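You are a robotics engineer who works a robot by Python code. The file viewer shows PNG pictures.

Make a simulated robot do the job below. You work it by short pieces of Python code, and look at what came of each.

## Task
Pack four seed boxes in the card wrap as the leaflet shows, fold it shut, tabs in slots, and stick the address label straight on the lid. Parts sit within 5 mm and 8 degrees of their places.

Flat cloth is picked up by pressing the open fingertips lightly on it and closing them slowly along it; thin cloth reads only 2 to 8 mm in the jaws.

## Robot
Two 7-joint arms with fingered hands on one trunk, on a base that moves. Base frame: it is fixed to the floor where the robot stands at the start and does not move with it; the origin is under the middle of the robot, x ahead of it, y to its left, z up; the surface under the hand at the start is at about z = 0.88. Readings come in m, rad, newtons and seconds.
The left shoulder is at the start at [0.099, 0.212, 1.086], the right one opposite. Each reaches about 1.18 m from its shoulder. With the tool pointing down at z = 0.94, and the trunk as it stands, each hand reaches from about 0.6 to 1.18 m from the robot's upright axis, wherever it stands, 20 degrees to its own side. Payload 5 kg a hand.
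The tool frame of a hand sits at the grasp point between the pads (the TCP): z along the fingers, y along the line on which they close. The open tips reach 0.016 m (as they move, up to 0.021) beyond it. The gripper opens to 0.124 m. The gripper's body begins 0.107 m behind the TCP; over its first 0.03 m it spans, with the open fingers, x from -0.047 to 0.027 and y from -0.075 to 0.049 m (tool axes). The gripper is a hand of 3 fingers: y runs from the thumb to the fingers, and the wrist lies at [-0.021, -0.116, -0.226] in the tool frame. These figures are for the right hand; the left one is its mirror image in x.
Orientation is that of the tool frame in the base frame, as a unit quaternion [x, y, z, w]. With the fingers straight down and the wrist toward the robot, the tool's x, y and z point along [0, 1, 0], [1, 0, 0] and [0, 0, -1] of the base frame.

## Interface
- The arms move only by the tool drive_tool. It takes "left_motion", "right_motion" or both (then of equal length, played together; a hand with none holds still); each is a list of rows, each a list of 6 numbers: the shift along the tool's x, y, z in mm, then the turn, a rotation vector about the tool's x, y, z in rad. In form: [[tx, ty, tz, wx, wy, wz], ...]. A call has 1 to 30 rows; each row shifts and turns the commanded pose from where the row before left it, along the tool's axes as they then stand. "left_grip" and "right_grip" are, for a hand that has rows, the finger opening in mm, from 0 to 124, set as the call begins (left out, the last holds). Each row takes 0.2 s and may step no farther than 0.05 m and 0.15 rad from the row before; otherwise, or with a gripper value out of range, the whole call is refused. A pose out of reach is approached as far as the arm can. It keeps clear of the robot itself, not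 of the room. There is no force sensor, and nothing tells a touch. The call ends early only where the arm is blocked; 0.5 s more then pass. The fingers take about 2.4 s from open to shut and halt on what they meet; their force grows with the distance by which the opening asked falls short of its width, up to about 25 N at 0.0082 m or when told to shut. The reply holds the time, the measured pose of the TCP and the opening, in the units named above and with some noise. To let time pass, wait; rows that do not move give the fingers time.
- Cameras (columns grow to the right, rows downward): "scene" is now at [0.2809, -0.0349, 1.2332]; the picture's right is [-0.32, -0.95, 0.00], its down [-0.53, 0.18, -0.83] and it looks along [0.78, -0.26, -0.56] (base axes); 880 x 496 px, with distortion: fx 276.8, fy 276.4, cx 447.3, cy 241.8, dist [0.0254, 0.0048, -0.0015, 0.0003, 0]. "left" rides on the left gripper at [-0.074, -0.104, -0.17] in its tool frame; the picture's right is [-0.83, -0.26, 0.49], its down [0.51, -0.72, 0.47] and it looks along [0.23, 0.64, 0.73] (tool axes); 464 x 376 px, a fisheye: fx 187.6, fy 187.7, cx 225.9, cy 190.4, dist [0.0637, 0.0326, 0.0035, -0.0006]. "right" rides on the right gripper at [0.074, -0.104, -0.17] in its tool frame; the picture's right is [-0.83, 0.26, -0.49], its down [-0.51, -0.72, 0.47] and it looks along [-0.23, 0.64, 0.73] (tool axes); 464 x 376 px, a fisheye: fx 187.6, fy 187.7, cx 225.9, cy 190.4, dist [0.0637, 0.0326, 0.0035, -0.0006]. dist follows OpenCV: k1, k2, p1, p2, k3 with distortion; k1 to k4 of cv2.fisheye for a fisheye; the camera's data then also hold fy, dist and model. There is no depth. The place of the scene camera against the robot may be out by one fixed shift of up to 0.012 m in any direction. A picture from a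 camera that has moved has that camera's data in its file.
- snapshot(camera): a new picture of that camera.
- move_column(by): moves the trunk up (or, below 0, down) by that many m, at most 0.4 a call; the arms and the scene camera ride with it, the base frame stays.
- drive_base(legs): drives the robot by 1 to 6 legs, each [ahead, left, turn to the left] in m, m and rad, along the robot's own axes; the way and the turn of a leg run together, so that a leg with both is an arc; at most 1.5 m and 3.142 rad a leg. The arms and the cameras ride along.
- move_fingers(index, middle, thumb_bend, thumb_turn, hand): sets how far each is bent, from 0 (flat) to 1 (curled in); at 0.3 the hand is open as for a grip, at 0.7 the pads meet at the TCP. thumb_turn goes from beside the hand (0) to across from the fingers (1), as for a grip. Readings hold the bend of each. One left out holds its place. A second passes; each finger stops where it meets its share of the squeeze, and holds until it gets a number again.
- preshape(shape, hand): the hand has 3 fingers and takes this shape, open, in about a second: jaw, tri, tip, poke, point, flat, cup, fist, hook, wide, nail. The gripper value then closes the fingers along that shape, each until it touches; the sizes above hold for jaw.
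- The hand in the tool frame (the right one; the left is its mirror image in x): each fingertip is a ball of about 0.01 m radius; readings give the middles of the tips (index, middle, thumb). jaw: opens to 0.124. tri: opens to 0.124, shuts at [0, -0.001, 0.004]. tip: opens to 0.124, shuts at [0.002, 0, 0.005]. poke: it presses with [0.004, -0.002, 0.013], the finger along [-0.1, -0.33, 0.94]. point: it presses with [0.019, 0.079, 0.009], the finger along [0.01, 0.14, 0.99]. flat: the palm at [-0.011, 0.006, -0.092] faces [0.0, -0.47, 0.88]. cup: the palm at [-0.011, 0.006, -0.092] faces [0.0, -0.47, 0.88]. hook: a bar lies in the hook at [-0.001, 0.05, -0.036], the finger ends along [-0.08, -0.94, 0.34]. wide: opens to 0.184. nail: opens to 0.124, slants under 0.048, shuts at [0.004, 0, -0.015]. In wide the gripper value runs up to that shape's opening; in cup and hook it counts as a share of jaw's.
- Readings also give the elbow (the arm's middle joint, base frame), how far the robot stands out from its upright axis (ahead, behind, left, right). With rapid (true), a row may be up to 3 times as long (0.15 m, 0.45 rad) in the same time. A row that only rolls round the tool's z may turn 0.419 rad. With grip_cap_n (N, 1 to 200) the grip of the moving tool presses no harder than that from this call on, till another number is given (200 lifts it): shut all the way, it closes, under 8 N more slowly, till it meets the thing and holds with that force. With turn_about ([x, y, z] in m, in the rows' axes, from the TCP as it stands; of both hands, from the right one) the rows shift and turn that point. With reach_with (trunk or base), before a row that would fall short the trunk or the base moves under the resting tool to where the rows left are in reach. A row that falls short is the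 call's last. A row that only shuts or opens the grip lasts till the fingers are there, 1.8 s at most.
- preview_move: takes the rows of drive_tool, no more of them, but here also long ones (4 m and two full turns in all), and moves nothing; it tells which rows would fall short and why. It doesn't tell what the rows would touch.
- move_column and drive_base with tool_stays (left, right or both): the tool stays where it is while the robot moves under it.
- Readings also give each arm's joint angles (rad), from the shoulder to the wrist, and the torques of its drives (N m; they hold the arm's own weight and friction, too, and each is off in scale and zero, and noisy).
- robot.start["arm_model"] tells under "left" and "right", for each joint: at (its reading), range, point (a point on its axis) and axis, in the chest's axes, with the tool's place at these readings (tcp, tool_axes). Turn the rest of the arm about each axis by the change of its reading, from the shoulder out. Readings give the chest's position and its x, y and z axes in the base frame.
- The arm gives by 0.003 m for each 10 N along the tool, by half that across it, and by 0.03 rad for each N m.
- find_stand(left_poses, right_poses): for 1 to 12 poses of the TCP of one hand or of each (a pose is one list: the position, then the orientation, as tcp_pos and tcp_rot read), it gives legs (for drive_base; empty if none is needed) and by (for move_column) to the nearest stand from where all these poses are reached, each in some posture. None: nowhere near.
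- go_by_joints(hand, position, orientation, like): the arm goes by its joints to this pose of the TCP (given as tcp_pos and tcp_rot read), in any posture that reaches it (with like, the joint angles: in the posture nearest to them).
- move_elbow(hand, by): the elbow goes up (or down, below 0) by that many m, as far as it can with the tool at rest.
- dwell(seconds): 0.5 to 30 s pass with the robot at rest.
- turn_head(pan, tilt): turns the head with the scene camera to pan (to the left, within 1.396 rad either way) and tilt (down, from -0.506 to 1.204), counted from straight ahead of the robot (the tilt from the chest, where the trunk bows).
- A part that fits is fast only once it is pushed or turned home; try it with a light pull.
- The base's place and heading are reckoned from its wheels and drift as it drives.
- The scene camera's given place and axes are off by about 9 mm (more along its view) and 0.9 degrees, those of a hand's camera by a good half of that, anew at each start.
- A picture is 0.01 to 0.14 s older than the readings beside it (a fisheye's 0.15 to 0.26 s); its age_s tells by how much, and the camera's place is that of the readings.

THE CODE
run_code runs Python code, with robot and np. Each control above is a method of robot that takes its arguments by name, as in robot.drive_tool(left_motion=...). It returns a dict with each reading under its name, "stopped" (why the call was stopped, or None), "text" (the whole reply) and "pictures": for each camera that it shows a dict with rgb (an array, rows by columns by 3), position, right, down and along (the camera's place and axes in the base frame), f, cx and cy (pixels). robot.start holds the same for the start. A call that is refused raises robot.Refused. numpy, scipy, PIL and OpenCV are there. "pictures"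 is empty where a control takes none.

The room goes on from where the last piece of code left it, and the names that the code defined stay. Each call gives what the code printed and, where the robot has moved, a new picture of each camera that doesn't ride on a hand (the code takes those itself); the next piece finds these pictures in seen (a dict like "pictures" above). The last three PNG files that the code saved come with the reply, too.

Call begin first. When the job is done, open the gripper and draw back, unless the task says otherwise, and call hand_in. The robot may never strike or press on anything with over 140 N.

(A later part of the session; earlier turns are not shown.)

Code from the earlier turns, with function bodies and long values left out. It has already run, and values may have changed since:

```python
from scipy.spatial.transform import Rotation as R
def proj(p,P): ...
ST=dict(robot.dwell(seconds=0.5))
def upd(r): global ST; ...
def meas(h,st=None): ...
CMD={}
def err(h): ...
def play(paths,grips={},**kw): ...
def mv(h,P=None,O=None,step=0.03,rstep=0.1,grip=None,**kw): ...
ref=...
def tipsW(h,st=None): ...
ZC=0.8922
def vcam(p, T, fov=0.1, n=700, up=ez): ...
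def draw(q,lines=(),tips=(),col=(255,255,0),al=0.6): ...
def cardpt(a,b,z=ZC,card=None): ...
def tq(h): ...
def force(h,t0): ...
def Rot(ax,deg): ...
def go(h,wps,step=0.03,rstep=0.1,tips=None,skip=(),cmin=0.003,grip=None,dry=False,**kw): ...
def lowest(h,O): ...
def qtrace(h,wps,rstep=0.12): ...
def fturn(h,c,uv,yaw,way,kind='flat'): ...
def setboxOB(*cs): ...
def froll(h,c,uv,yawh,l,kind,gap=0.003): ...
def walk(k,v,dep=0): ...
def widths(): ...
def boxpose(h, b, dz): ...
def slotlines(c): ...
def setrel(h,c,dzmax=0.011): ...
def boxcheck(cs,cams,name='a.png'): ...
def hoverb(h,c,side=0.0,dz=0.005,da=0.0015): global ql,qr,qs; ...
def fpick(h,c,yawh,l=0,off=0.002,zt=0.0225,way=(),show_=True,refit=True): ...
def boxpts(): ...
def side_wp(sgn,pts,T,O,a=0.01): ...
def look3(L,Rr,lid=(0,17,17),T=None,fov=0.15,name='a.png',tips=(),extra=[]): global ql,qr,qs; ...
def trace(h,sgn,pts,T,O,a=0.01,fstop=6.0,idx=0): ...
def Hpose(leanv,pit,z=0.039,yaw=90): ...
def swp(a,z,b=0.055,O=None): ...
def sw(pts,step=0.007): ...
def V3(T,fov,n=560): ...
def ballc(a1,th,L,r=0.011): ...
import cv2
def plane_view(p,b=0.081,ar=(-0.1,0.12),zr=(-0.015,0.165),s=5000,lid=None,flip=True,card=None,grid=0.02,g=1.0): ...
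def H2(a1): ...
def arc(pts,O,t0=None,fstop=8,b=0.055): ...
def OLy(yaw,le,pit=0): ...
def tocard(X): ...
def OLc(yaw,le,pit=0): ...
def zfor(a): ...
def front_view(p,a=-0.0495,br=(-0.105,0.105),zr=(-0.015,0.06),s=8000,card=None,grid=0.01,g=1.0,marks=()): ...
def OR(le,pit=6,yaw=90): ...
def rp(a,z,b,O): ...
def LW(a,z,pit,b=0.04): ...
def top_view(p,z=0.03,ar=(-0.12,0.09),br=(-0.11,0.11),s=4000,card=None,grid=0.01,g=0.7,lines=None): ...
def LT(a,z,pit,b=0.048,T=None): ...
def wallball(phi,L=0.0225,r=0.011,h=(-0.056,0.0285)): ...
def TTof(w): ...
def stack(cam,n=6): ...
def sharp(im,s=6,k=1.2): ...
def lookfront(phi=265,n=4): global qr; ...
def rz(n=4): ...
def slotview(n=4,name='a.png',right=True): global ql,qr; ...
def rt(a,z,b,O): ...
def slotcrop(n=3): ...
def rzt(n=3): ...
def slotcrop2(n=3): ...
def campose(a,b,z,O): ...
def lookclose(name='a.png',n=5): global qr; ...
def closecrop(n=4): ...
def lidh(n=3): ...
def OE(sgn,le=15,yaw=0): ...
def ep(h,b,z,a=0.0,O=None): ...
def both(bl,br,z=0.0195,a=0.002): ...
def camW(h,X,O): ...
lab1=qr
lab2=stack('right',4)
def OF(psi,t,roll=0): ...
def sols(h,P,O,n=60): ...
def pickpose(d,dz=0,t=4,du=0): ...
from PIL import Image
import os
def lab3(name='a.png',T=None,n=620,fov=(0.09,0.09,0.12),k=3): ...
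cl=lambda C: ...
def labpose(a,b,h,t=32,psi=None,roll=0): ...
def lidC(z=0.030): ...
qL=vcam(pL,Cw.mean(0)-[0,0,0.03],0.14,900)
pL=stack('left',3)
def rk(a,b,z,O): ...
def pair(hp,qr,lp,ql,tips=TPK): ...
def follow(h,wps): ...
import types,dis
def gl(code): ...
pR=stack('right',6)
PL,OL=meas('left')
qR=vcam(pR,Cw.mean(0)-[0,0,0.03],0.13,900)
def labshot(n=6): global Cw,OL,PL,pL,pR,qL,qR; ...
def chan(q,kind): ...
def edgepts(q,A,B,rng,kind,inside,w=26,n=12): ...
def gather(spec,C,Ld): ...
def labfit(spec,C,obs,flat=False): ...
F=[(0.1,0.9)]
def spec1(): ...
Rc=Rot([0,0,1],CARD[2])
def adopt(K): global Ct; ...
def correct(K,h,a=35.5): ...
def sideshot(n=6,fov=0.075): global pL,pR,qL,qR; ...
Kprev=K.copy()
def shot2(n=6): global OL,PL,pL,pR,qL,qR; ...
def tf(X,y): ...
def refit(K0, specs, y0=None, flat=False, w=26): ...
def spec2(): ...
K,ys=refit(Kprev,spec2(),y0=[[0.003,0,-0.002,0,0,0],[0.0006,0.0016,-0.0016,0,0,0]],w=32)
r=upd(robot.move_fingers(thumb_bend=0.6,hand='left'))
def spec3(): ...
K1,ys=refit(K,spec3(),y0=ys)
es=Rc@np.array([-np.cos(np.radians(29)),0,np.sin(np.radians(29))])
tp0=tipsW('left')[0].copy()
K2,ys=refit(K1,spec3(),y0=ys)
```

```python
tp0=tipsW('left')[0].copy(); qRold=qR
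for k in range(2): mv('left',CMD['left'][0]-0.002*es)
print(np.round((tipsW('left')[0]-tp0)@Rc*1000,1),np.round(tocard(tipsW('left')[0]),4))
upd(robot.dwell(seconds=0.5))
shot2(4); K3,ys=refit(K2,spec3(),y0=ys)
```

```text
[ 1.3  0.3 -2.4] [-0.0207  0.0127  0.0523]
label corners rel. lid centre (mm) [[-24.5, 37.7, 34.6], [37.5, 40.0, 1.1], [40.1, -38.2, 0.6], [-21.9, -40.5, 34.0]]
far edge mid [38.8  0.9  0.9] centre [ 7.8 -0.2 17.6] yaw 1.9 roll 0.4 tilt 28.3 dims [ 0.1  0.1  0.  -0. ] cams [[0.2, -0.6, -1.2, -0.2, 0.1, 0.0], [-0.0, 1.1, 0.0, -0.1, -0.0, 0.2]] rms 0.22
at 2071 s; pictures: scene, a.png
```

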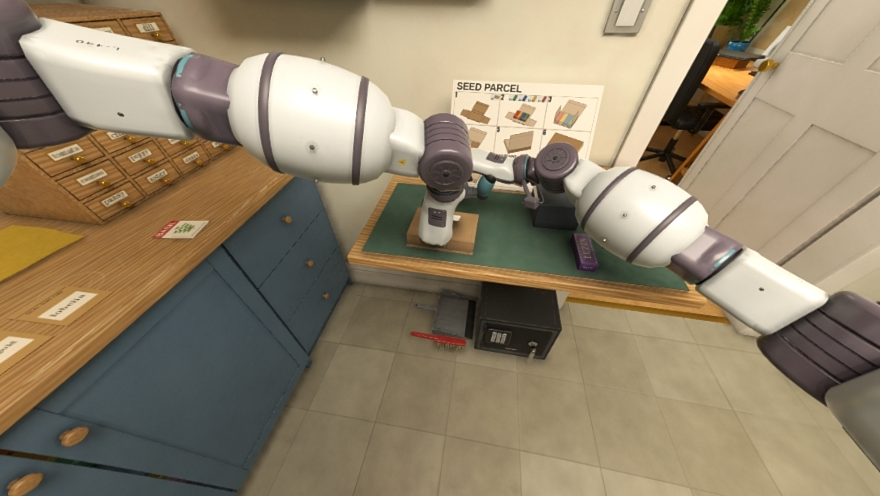

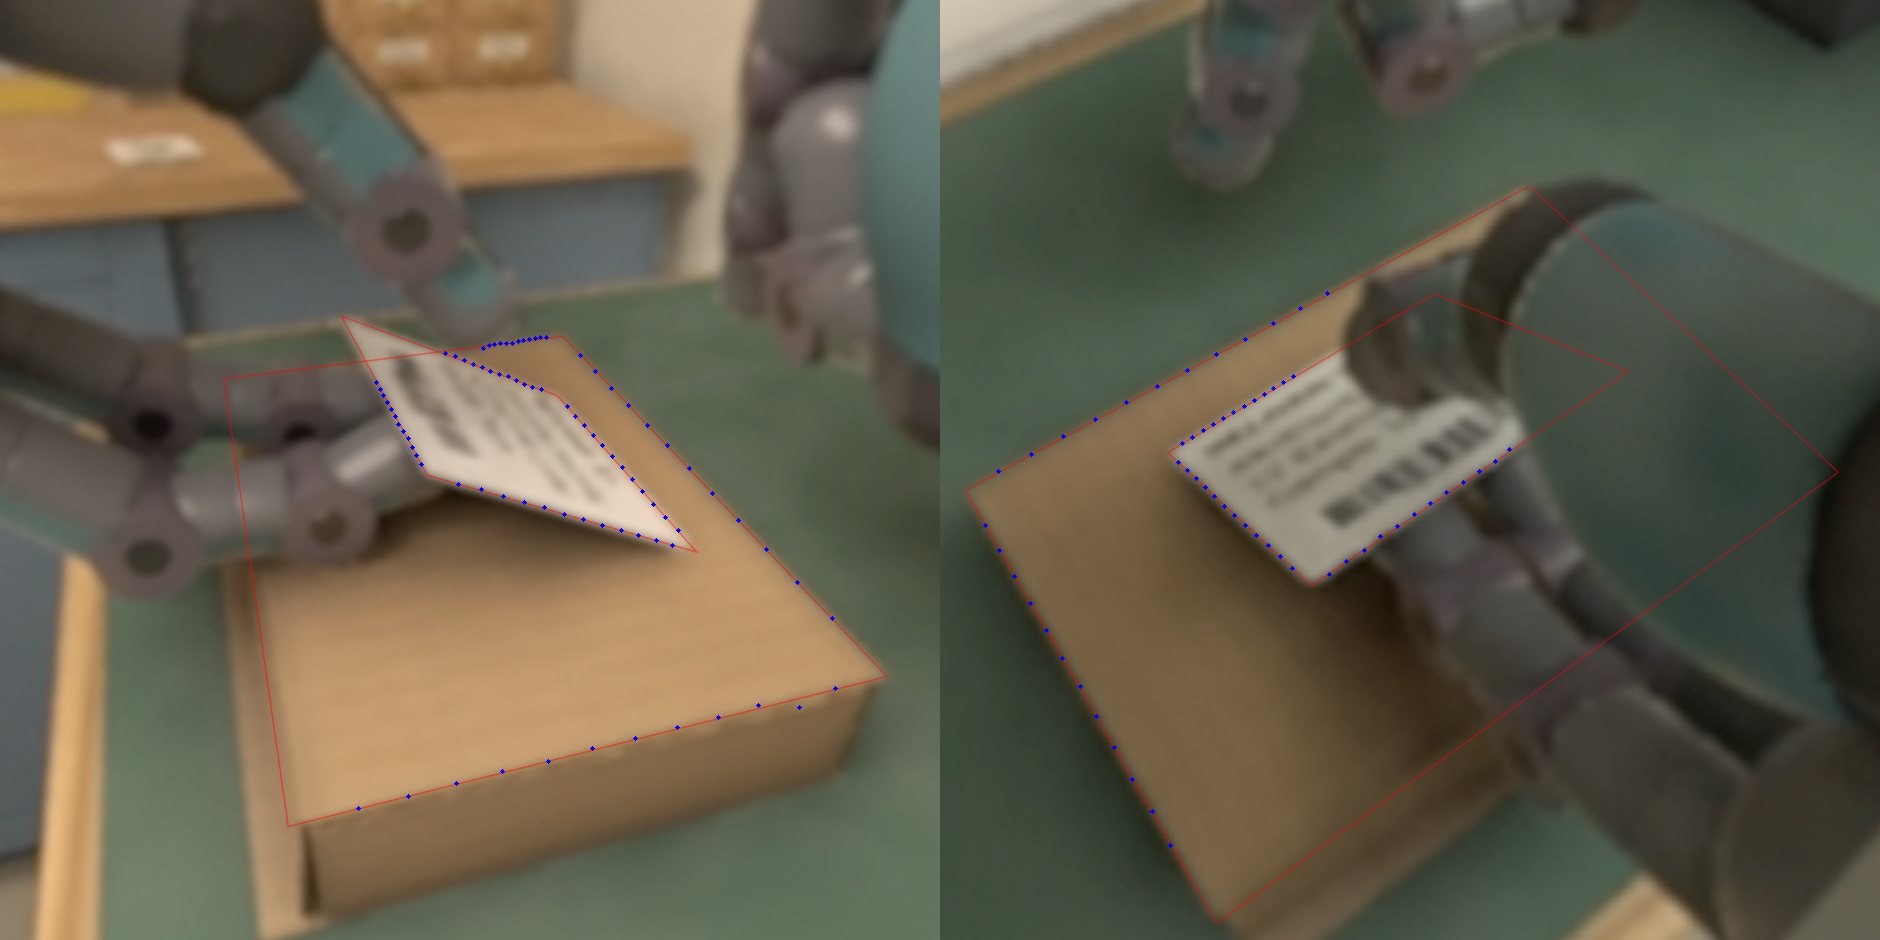

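```python
r=upd(robot.move_fingers(thumb_bend=0.72,hand='left'))
print(r['stopped'],ST['left_bend'],ST['left_fingertips'],ST['left_gripper_width'],np.round(err('left')[0],1))
upd(robot.dwell(seconds=0.5))
print(ST['left_bend'],ST['left_fingertips'])
shot2(); K4,ys=refit(K3,spec2(),y0=ys)
```

```text
None [0.7, 0.7, 0.71, 1.0] [[-0.0085, 0.0102, 0.0049], [0.0147, 0.0078, 0.004], [-0.0004, -0.0075, 0.0028]] 0.0051 [-1.1  1.  -0.3]
[0.68, 0.7, 0.71, 1.0] [[-0.0084, 0.012, 0.0058], [0.0151, 0.0099, 0.0057], [-0.0006, -0.0048, 0.0017]]
label corners rel. lid centre (mm) [[-28.2, 38.4, 28.1], [36.8, 40.7, 0.9], [41.0, -37.5, 4.1], [-24.0, -39.9, 31.3]]
far edge mid [38.9  1.6  2.5] centre [ 6.4  0.4 16.1] yaw 3.1 roll -2.4 tilt 22.7 dims [ 0.1  0.1  0.1 -0.3] cams [[0.2, -0.4, -1.1, 0.0, 0.2, 0.2], [0.2, 1.2, -0.4, 0.0, -0.2, 0.3]] rms 0.16
at 2073 s; pictures: scene, a.png
```

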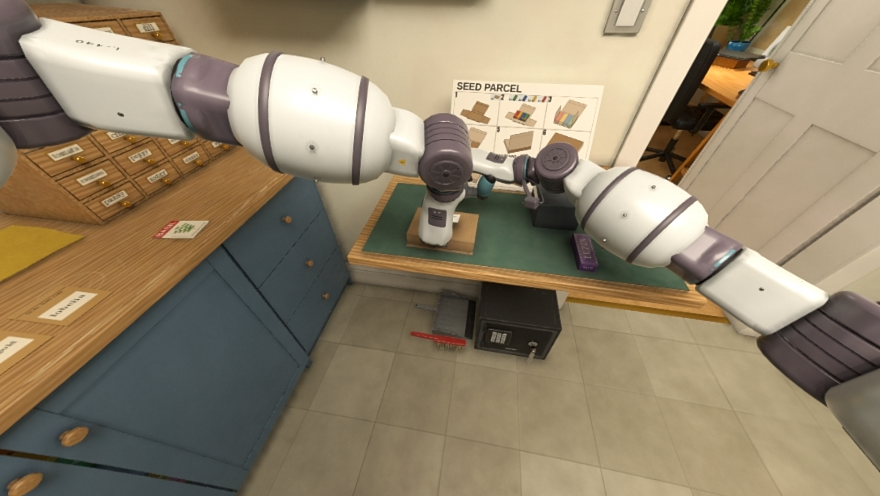

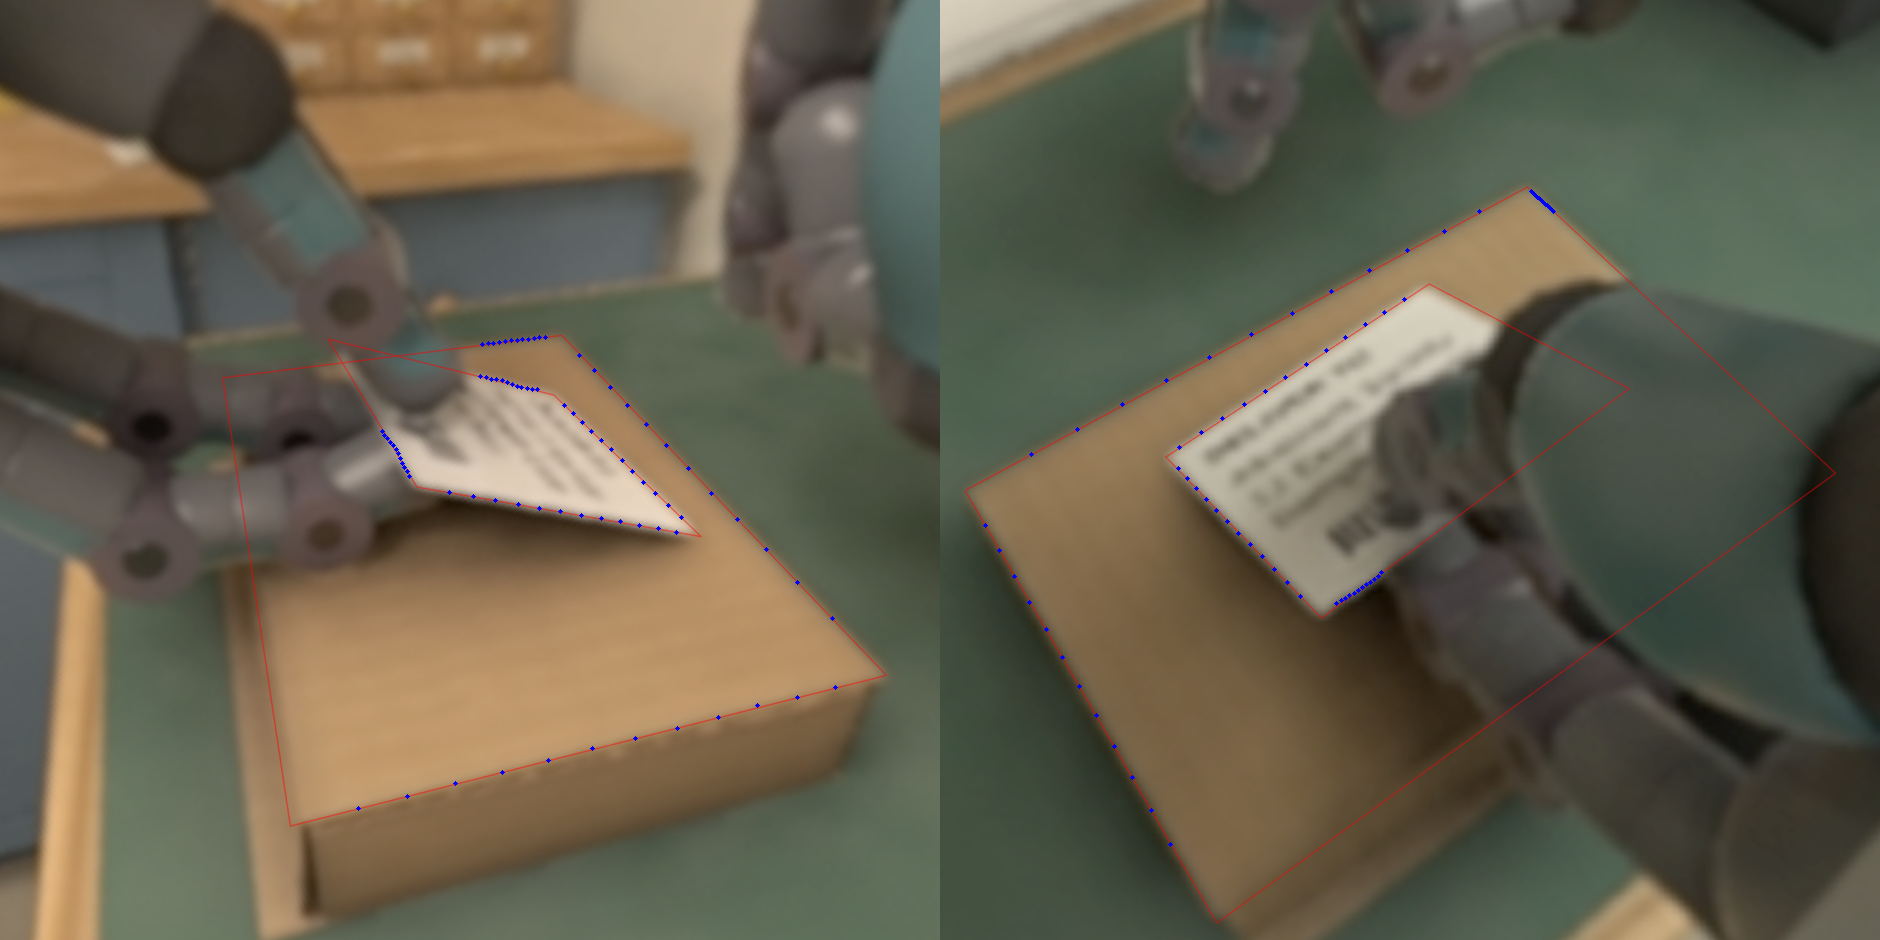

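```python
l0=lidC().mean(0); Kw=l0+K4@Rc.T; piv=Kw[1]
d=(Kw[1]-Kw[2]+Kw[0]-Kw[3]); d/=np.linalg.norm(d); w=np.cross(d,Rc[:,1])
Q=Rot(Rc[:,1],4)@R.from_rotvec(w).as_matrix()
P,O=CMD['left']; tg=(piv+Q@(P-piv),Q@O)
print(np.round((tg[0]-P)@Rc*1000,1),np.round(np.degrees(w@Rc),1))
t0=tq('left')
mv('left',*tg,step=0.0015,rstep=0.015)
upd(robot.dwell(seconds=0.5))
print(np.round(tocard(tipsW('left')[0]),4),np.round(err('left')[0],1),np.round(force('left',t0),1),ST['left_bend'],ST['left_fingertips'])
Kp=((piv+(Kw-piv)@Q.T)-l0)@Rc; print('pred',np.round(Kp*1000,1).tolist())
shot2(); K5,ys=refit(Kp,spec2(),y0=ys)
```

```text
[0.2 1.8 2.5] [ 2.4 -0.  -3.1]
[-0.0224  0.0162  0.0532] [-0.7 -0.   0.2] [-0.8 -0.2  0.1] [0.69, 0.7, 0.72, 1.0] [[-0.0103, 0.0117, 0.0049], [0.0144, 0.008, 0.0031], [-0.0005, -0.0084, 0.0027]]
pred [[-26.2, 40.7, 32.5], [36.8, 40.7, 0.9], [36.8, -37.7, 0.9], [-26.2, -37.7, 32.5]]
label corners rel. lid centre (mm) [[-26.6, 39.9, 33.9], [35.6, 39.6, 0.9], [35.8, -38.9, 2.1], [-26.4, -38.6, 35.1]]
far edge mid [35.7  0.3  1.5] centre [ 4.6  0.5 18. ] yaw 0.2 roll -0.9 tilt 28.0 dims [ 0.   0.   0.  -0.2] cams [[-0.3, -0.9, -0.7, 0.1, 0.3, 0.2], [0.6, 1.2, -1.3, 0.1, -0.0, 0.3]] rms 0.21
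at 2075 s; pictures: scene, a.png
```

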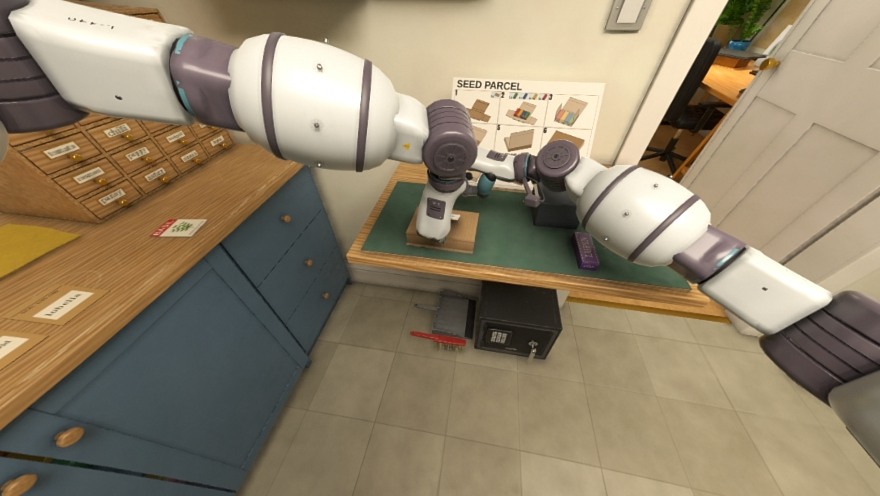

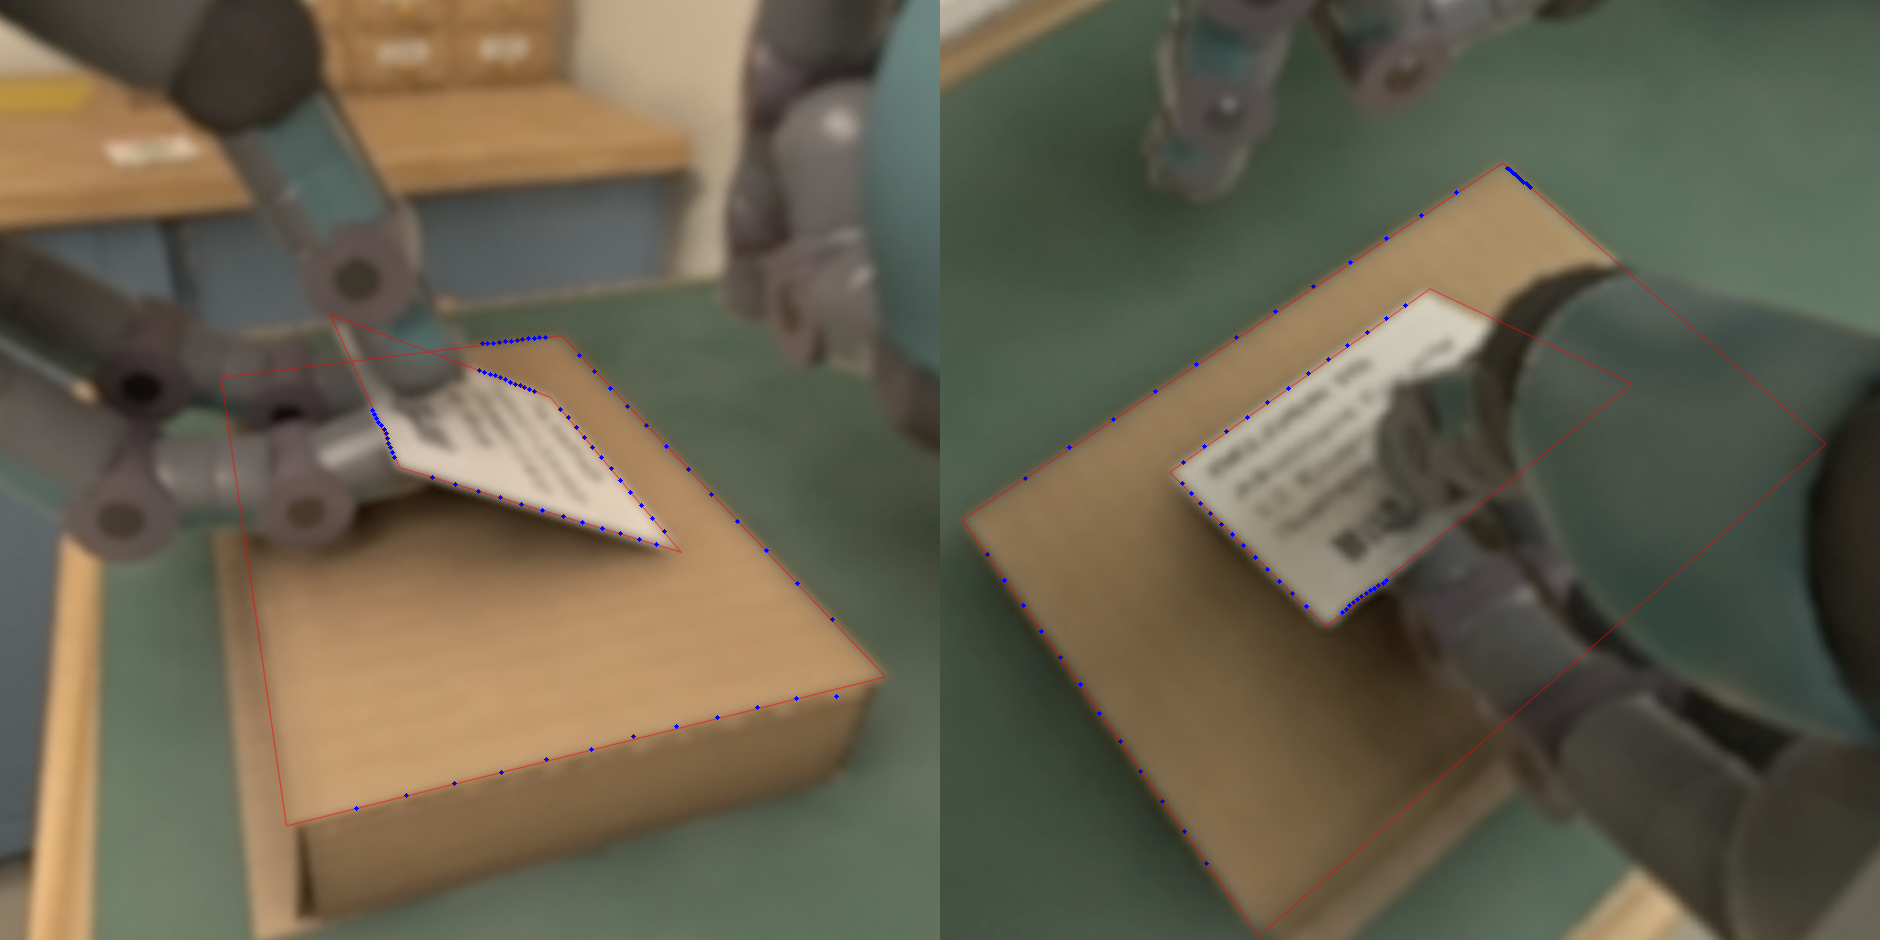

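```python
Kw=l0+K5@Rc.T; piv=Kw[1]; P,O=CMD['left']
Q=Rot(Rc[:,2],-0.7)@Rot(Rc[:,0],0.6)
tg=(piv+Q@(P-piv)+Rc@np.array([-0.0008,-0.0003,-0.0003]),Q@O)
mv('left',*tg,step=0.001,rstep=0.01)
upd(robot.dwell(seconds=0.5))
print(np.round(tocard(tipsW('left')[0]),4),np.round(err('left')[0],1),np.round(force('left',t0),1),ST['left_bend'])
shot2(); K6,ys=refit(K5,spec2(),y0=ys)
```

```text
[-0.0231  0.017   0.0518] [-0.2  0.6 -0.7] [-0.3 -0.1 -0.4] [0.69, 0.7, 0.72, 1.0]
label corners rel. lid centre (mm) [[-26.4, 40.9, 34.3], [35.6, 40.1, 1.0], [34.9, -38.5, 1.7], [-27.1, -37.7, 34.9]]
far edge mid [35.2  0.8  1.4] centre [ 4.2  1.2 18. ] yaw -0.5 roll -0.5 tilt 28.2 dims [ 0.  -0.1 -0.  -0.2] cams [[-0.2, -0.7, -0.9, 0.0, 0.2, 0.2], [0.0, 3.0, -1.9, 0.1, -0.0, 0.3]] rms 0.20
at 2076 s; pictures: scene, a.png
```

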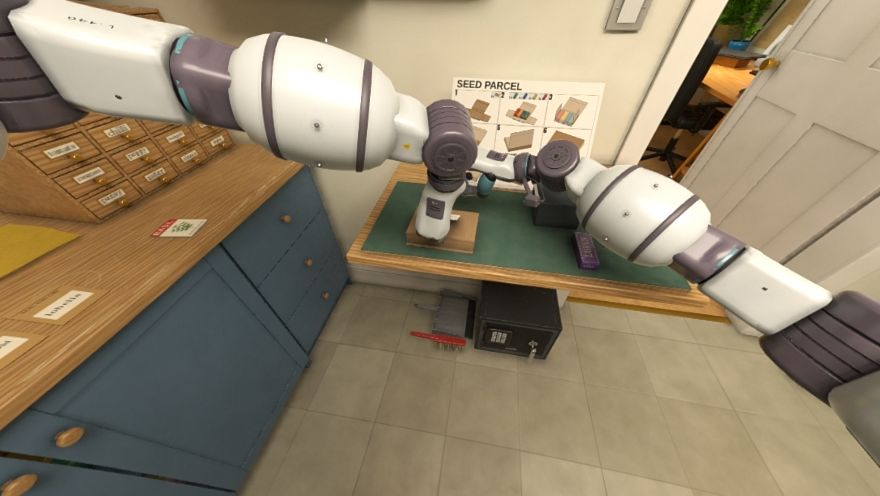

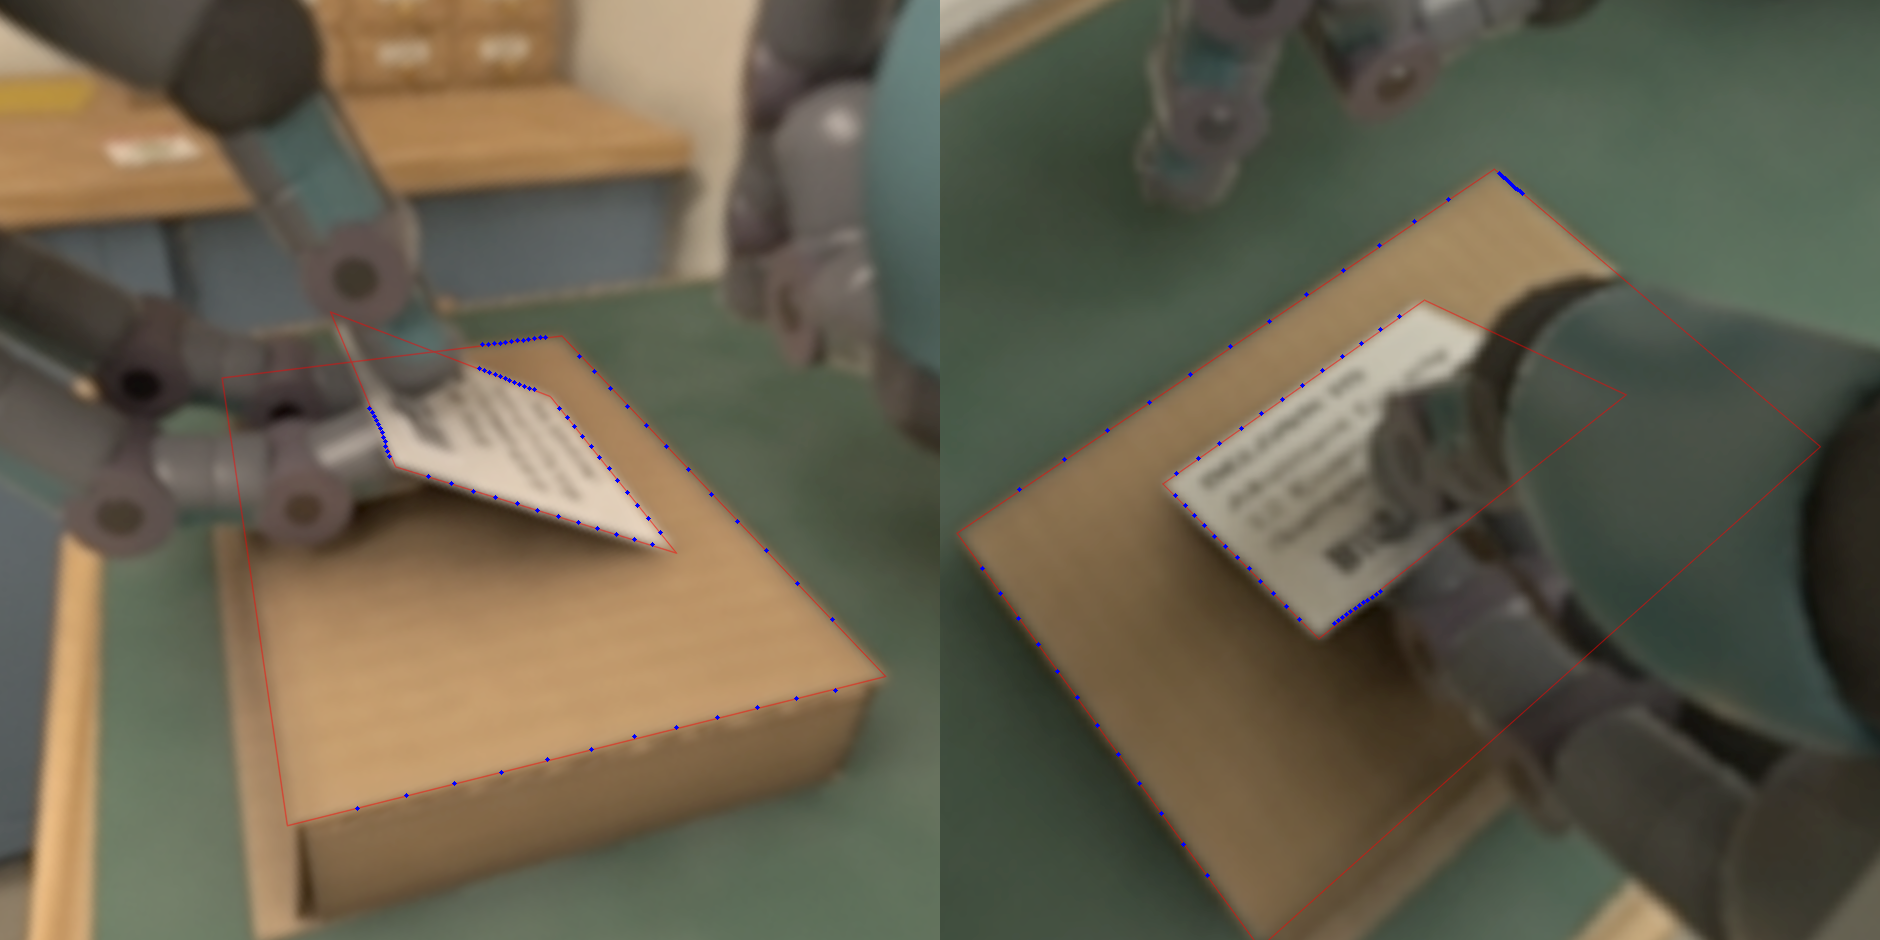

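```python
mv('left',CMD['left'][0]+Rc@np.array([-0.001,-0.0008,0]))
shot2(4); K7,ys=refit(K6,spec2(),y0=ys)
fe=(K7[1]+K7[2])/2*1000
if 33.0<fe[0]<36 and abs(fe[1])<1.5:
    P,O=CMD['left']
    r=upd(robot.move_fingers(thumb_bend=0.63,hand='left'))
    path=[(P+Rc@np.array([-x,0,z]),O) for x,z in [(0.005,0.0005),(0.012,0.001),(0.019,0.0015),(0.026,0.002),(0.034,0.004),(0.042,0.008),(0.048,0.014)]]
    play({'left':path})
    print(ST['left_bend'],np.round(tocard(tipsW('left')[0]),4))
    upd(robot.dwell(seconds=0.5))
    shot2()
    Kf=np.array([[-0.0355,0.0385,0.0005],[0.0355,0.0385,0.0005],[0.0355,-0.0385,0.0005],[-0.0355,-0.0385,0.0005]])
    Cf=l0+Kf@Rc.T
    Image.fromarray(np.hstack([draw(qR,cl(tf(Cf,ys[0]))+cl(tf(lidC(),ys[0])),col=(255,0,0),al=0.4),draw(qL,cl(tf(Cf,ys[1]))+cl(tf(lidC(),ys[1])),col=(255,0,0),al=0.4)])).save('a.png')
```

```text
label corners rel. lid centre (mm) [[-27.5, 40.6, 34.1], [34.6, 40.0, 1.1], [34.1, -38.7, 1.8], [-28.0, -38.0, 34.8]]
far edge mid [34.3  0.6  1.5] centre [ 3.3  1.  17.9] yaw -0.4 roll -0.5 tilt 28.0 dims [ 0.  -0.  -0.1 -0.2] cams [[-0.2, -0.8, -0.8, 0.1, 0.3, 0.1], [-0.2, 1.0, -1.5, 0.1, -0.0, 0.3]] rms 0.18
[0.69, 0.7, 0.63, 1.0] [-0.0713  0.016   0.0641]
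at 2080 s; pictures: scene, a.png
```

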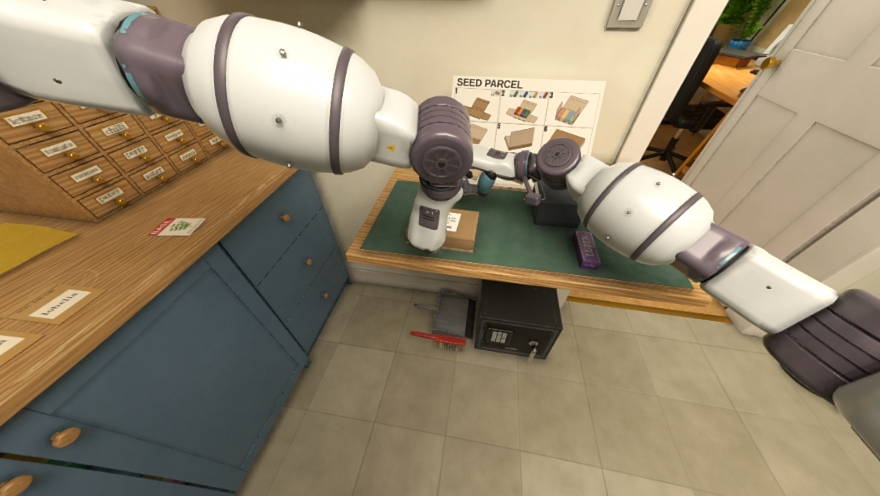

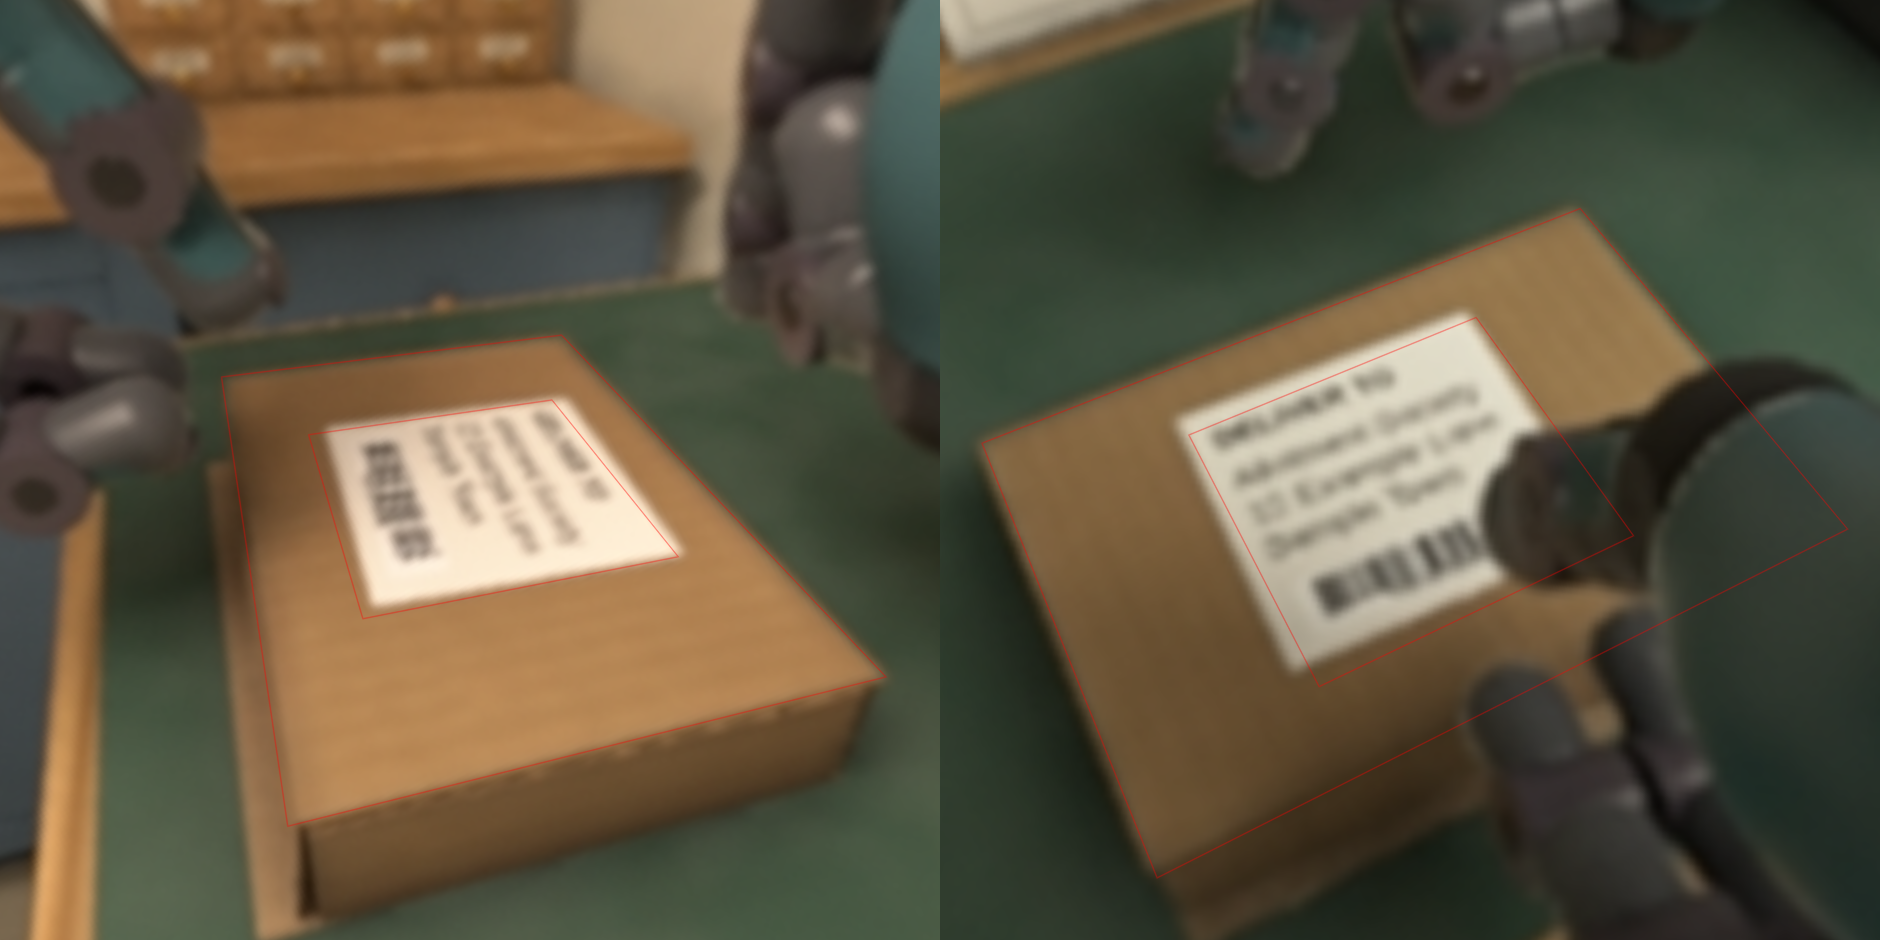

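```python
def spec4(): return [(qR,{0:F,1:F,2:F,3:F},{0:F,1:('lab',F),3:[(0.1,0.95)]}),(qL,{0:F,1:F,2:[(0.05,0.4)],3:[(0.45,0.95)]},{0:F,1:[(0.05,0.4)],3:[(0.15,0.9)]})]
K8,ys=refit(Kf+[0.002,0.002,0],spec4(),y0=ys)
K9,ys9=refit(K8,spec4(),y0=ys,flat=True)
```

```text
label corners rel. lid centre (mm) [[-30.7, 41.0, 0.8], [39.8, 38.8, 0.8], [37.4, -38.0, 0.5], [-33.1, -35.8, 0.5]]
far edge mid [38.6  0.4  0.6] centre [3.4 1.5 0.6] yaw -1.8 roll 0.2 tilt -0.0 dims [-0.1 -0.1 -0.   0.1] cams [[-0.1, -0.5, -1.1, 0.0, 0.2, 0.2], [0.0, 2.2, -0.4, 0.0, -0.0, 0.3]] rms 0.24
label corners rel. lid centre (mm) [[-30.5, 41.1, 0.4], [40.0, 38.8, 0.4], [37.5, -38.0, 0.4], [-33.0, -35.7, 0.4]]
far edge mid [38.8  0.4  0.4] centre [3.5 1.5 0.4] yaw -1.9 roll 0.0 tilt -0.0 dims [ 0.   0.  -0.   0.1] cams [[-0.2, -0.6, -0.9, 0.0, 0.2, 0.2], [-0.0, 2.2, -0.4, 0.1, -0.1, 0.3]] rms 0.24
at 2080 s; pictures: a.png
```

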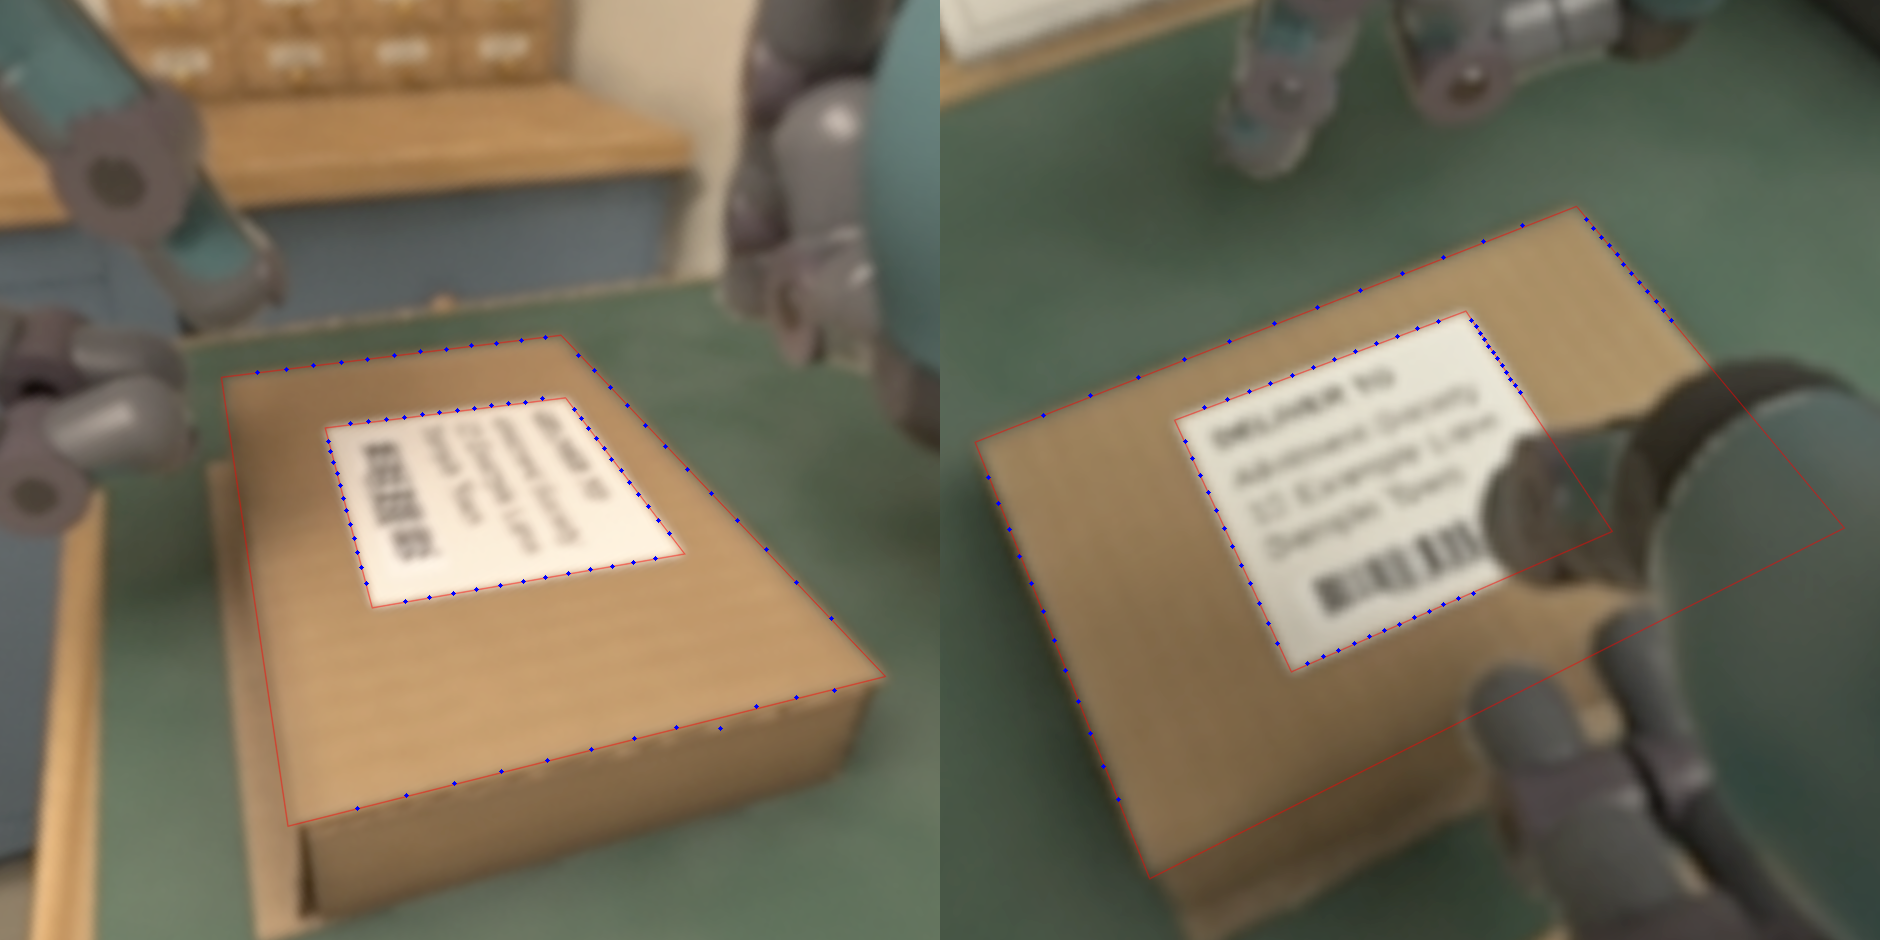

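```python
P,O=CMD['left']
go('left',[(P+Rc@np.array([-0.02,0.03,0.03]),O),(P+Rc@np.array([-0.02,0.10,0.06]),O)],0.02,0.06,skip=('label',))
OT=OR(0,0,75)
wt=[rk(0.08,0.03,0.09,OR(0,20,75)),campose(0.0,-0.03,0.25,OT)]
print(tocard(wt[-1][0]))
go('right',wt,0.025,0.08,skip=('label',))
upd(robot.dwell(seconds=0.7))
pRt=stack('right',10)
im=top_view(pRt,z=0.029,ar=(-0.085,0.075),br=(-0.1,0.1),s=7000,lines=[[(0.057,0.082),(0.057,-0.082),(-0.055,-0.082),(-0.055,0.082),(0.057,0.082)]],g=0.8)
Image.fromarray(im).save('a.png')
```

```text
left OK ik 0.0000 marg 0.38 {} [ 2.46  0.89 -1.94  2.14 -1.64  1.37  1.12]
[0.0984 0.0513 0.08  ]
right OK ik 0.0000 marg 0.65 {} [ 1.99  0.25 -1.53  1.14  1.78 -0.97 -0.46]
at 2085 s; pictures: scene, a.png
```

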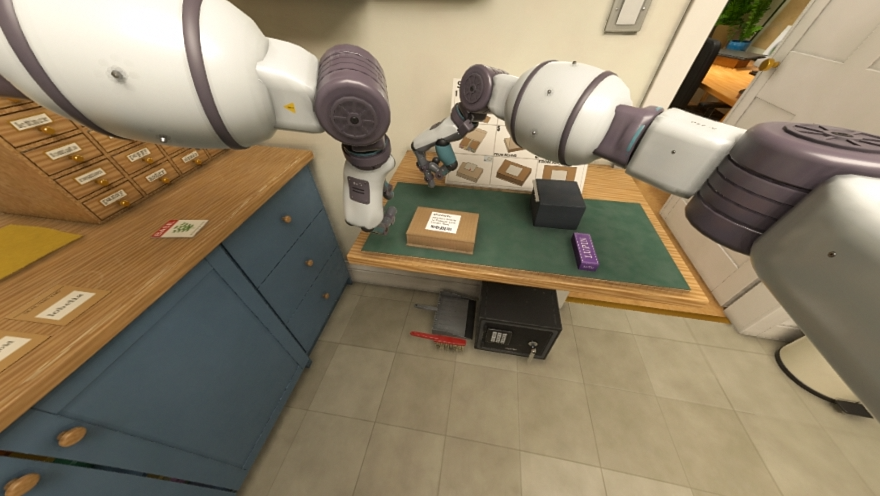

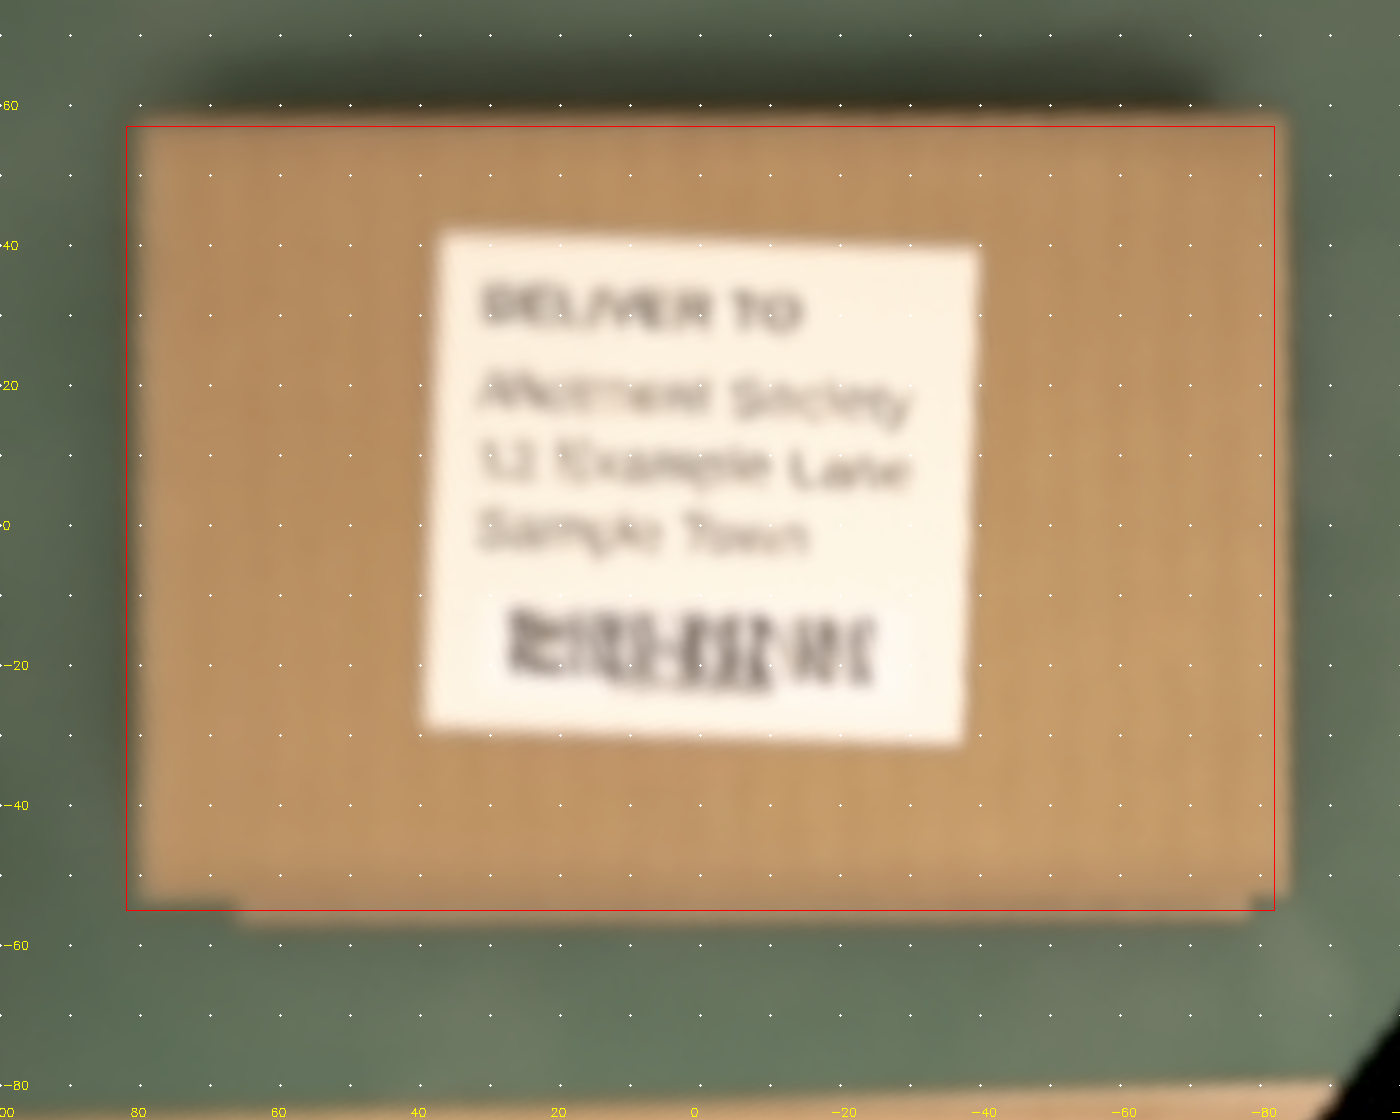

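```python
print(sorted(os.listdir('.'))[:60])
pics={k:v for k,v in globals().items() if isinstance(v,dict) and 'rgb' in v and 'position' in v and v['rgb'].shape[:2]==(376,464)}
B0=np.array([0.772,0,0.887]); V=np.array([0.49,0,0.872]); Tl=B0+0.055*V+[0,-0.15,0]
out=[]
for k_,p_ in pics.items():
    try:
        d_=Tl-p_['position']; uv=proj(p_,Tl[None])[0]
        if 30<uv[0]<430 and 30<uv[1]<346 and d_@p_['along']>0: out.append((round(float(np.linalg.norm(d_)),3),k_,np.round(p_['position'],2).tolist(),uv.round().tolist()))
    except Exception as e_: pass
for o_ in sorted(out)[:12]: print(o_)
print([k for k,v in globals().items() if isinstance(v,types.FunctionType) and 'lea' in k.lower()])
```

```text
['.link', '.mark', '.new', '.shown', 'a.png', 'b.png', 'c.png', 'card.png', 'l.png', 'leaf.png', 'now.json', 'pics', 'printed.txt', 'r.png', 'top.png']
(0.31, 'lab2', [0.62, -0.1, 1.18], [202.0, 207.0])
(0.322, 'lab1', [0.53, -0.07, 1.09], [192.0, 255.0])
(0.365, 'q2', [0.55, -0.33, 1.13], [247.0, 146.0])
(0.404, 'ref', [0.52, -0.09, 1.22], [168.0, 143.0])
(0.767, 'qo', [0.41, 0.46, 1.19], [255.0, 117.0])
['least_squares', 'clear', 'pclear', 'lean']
at 2085 s; pictures: none, as the robot has not moved
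```

```python
def leafview(p,vr=(0.2,-0.24),sr=(-0.01,0.125),s=4200):
    Vv=np.arange(vr[0],vr[1],-1/s); Ss=np.arange(sr[1],sr[0],-1/s); VV,SS=np.meshgrid(Vv,Ss)
    X=B0+SS.reshape(-1,1)*V+VV.reshape(-1,1)*np.array([0,1,0])
    uv=proj(p,X).astype(np.float32).reshape(len(Ss),len(Vv),2)
    return cv2.remap(p['rgb'],uv[...,0],uv[...,1],cv2.INTER_CUBIC)
Image.fromarray(np.vstack([leafview(lab2),leafview(lab1),leafview(ref)])).save('a.png')
```

```text
at 2085 s; pictures: a.png
```

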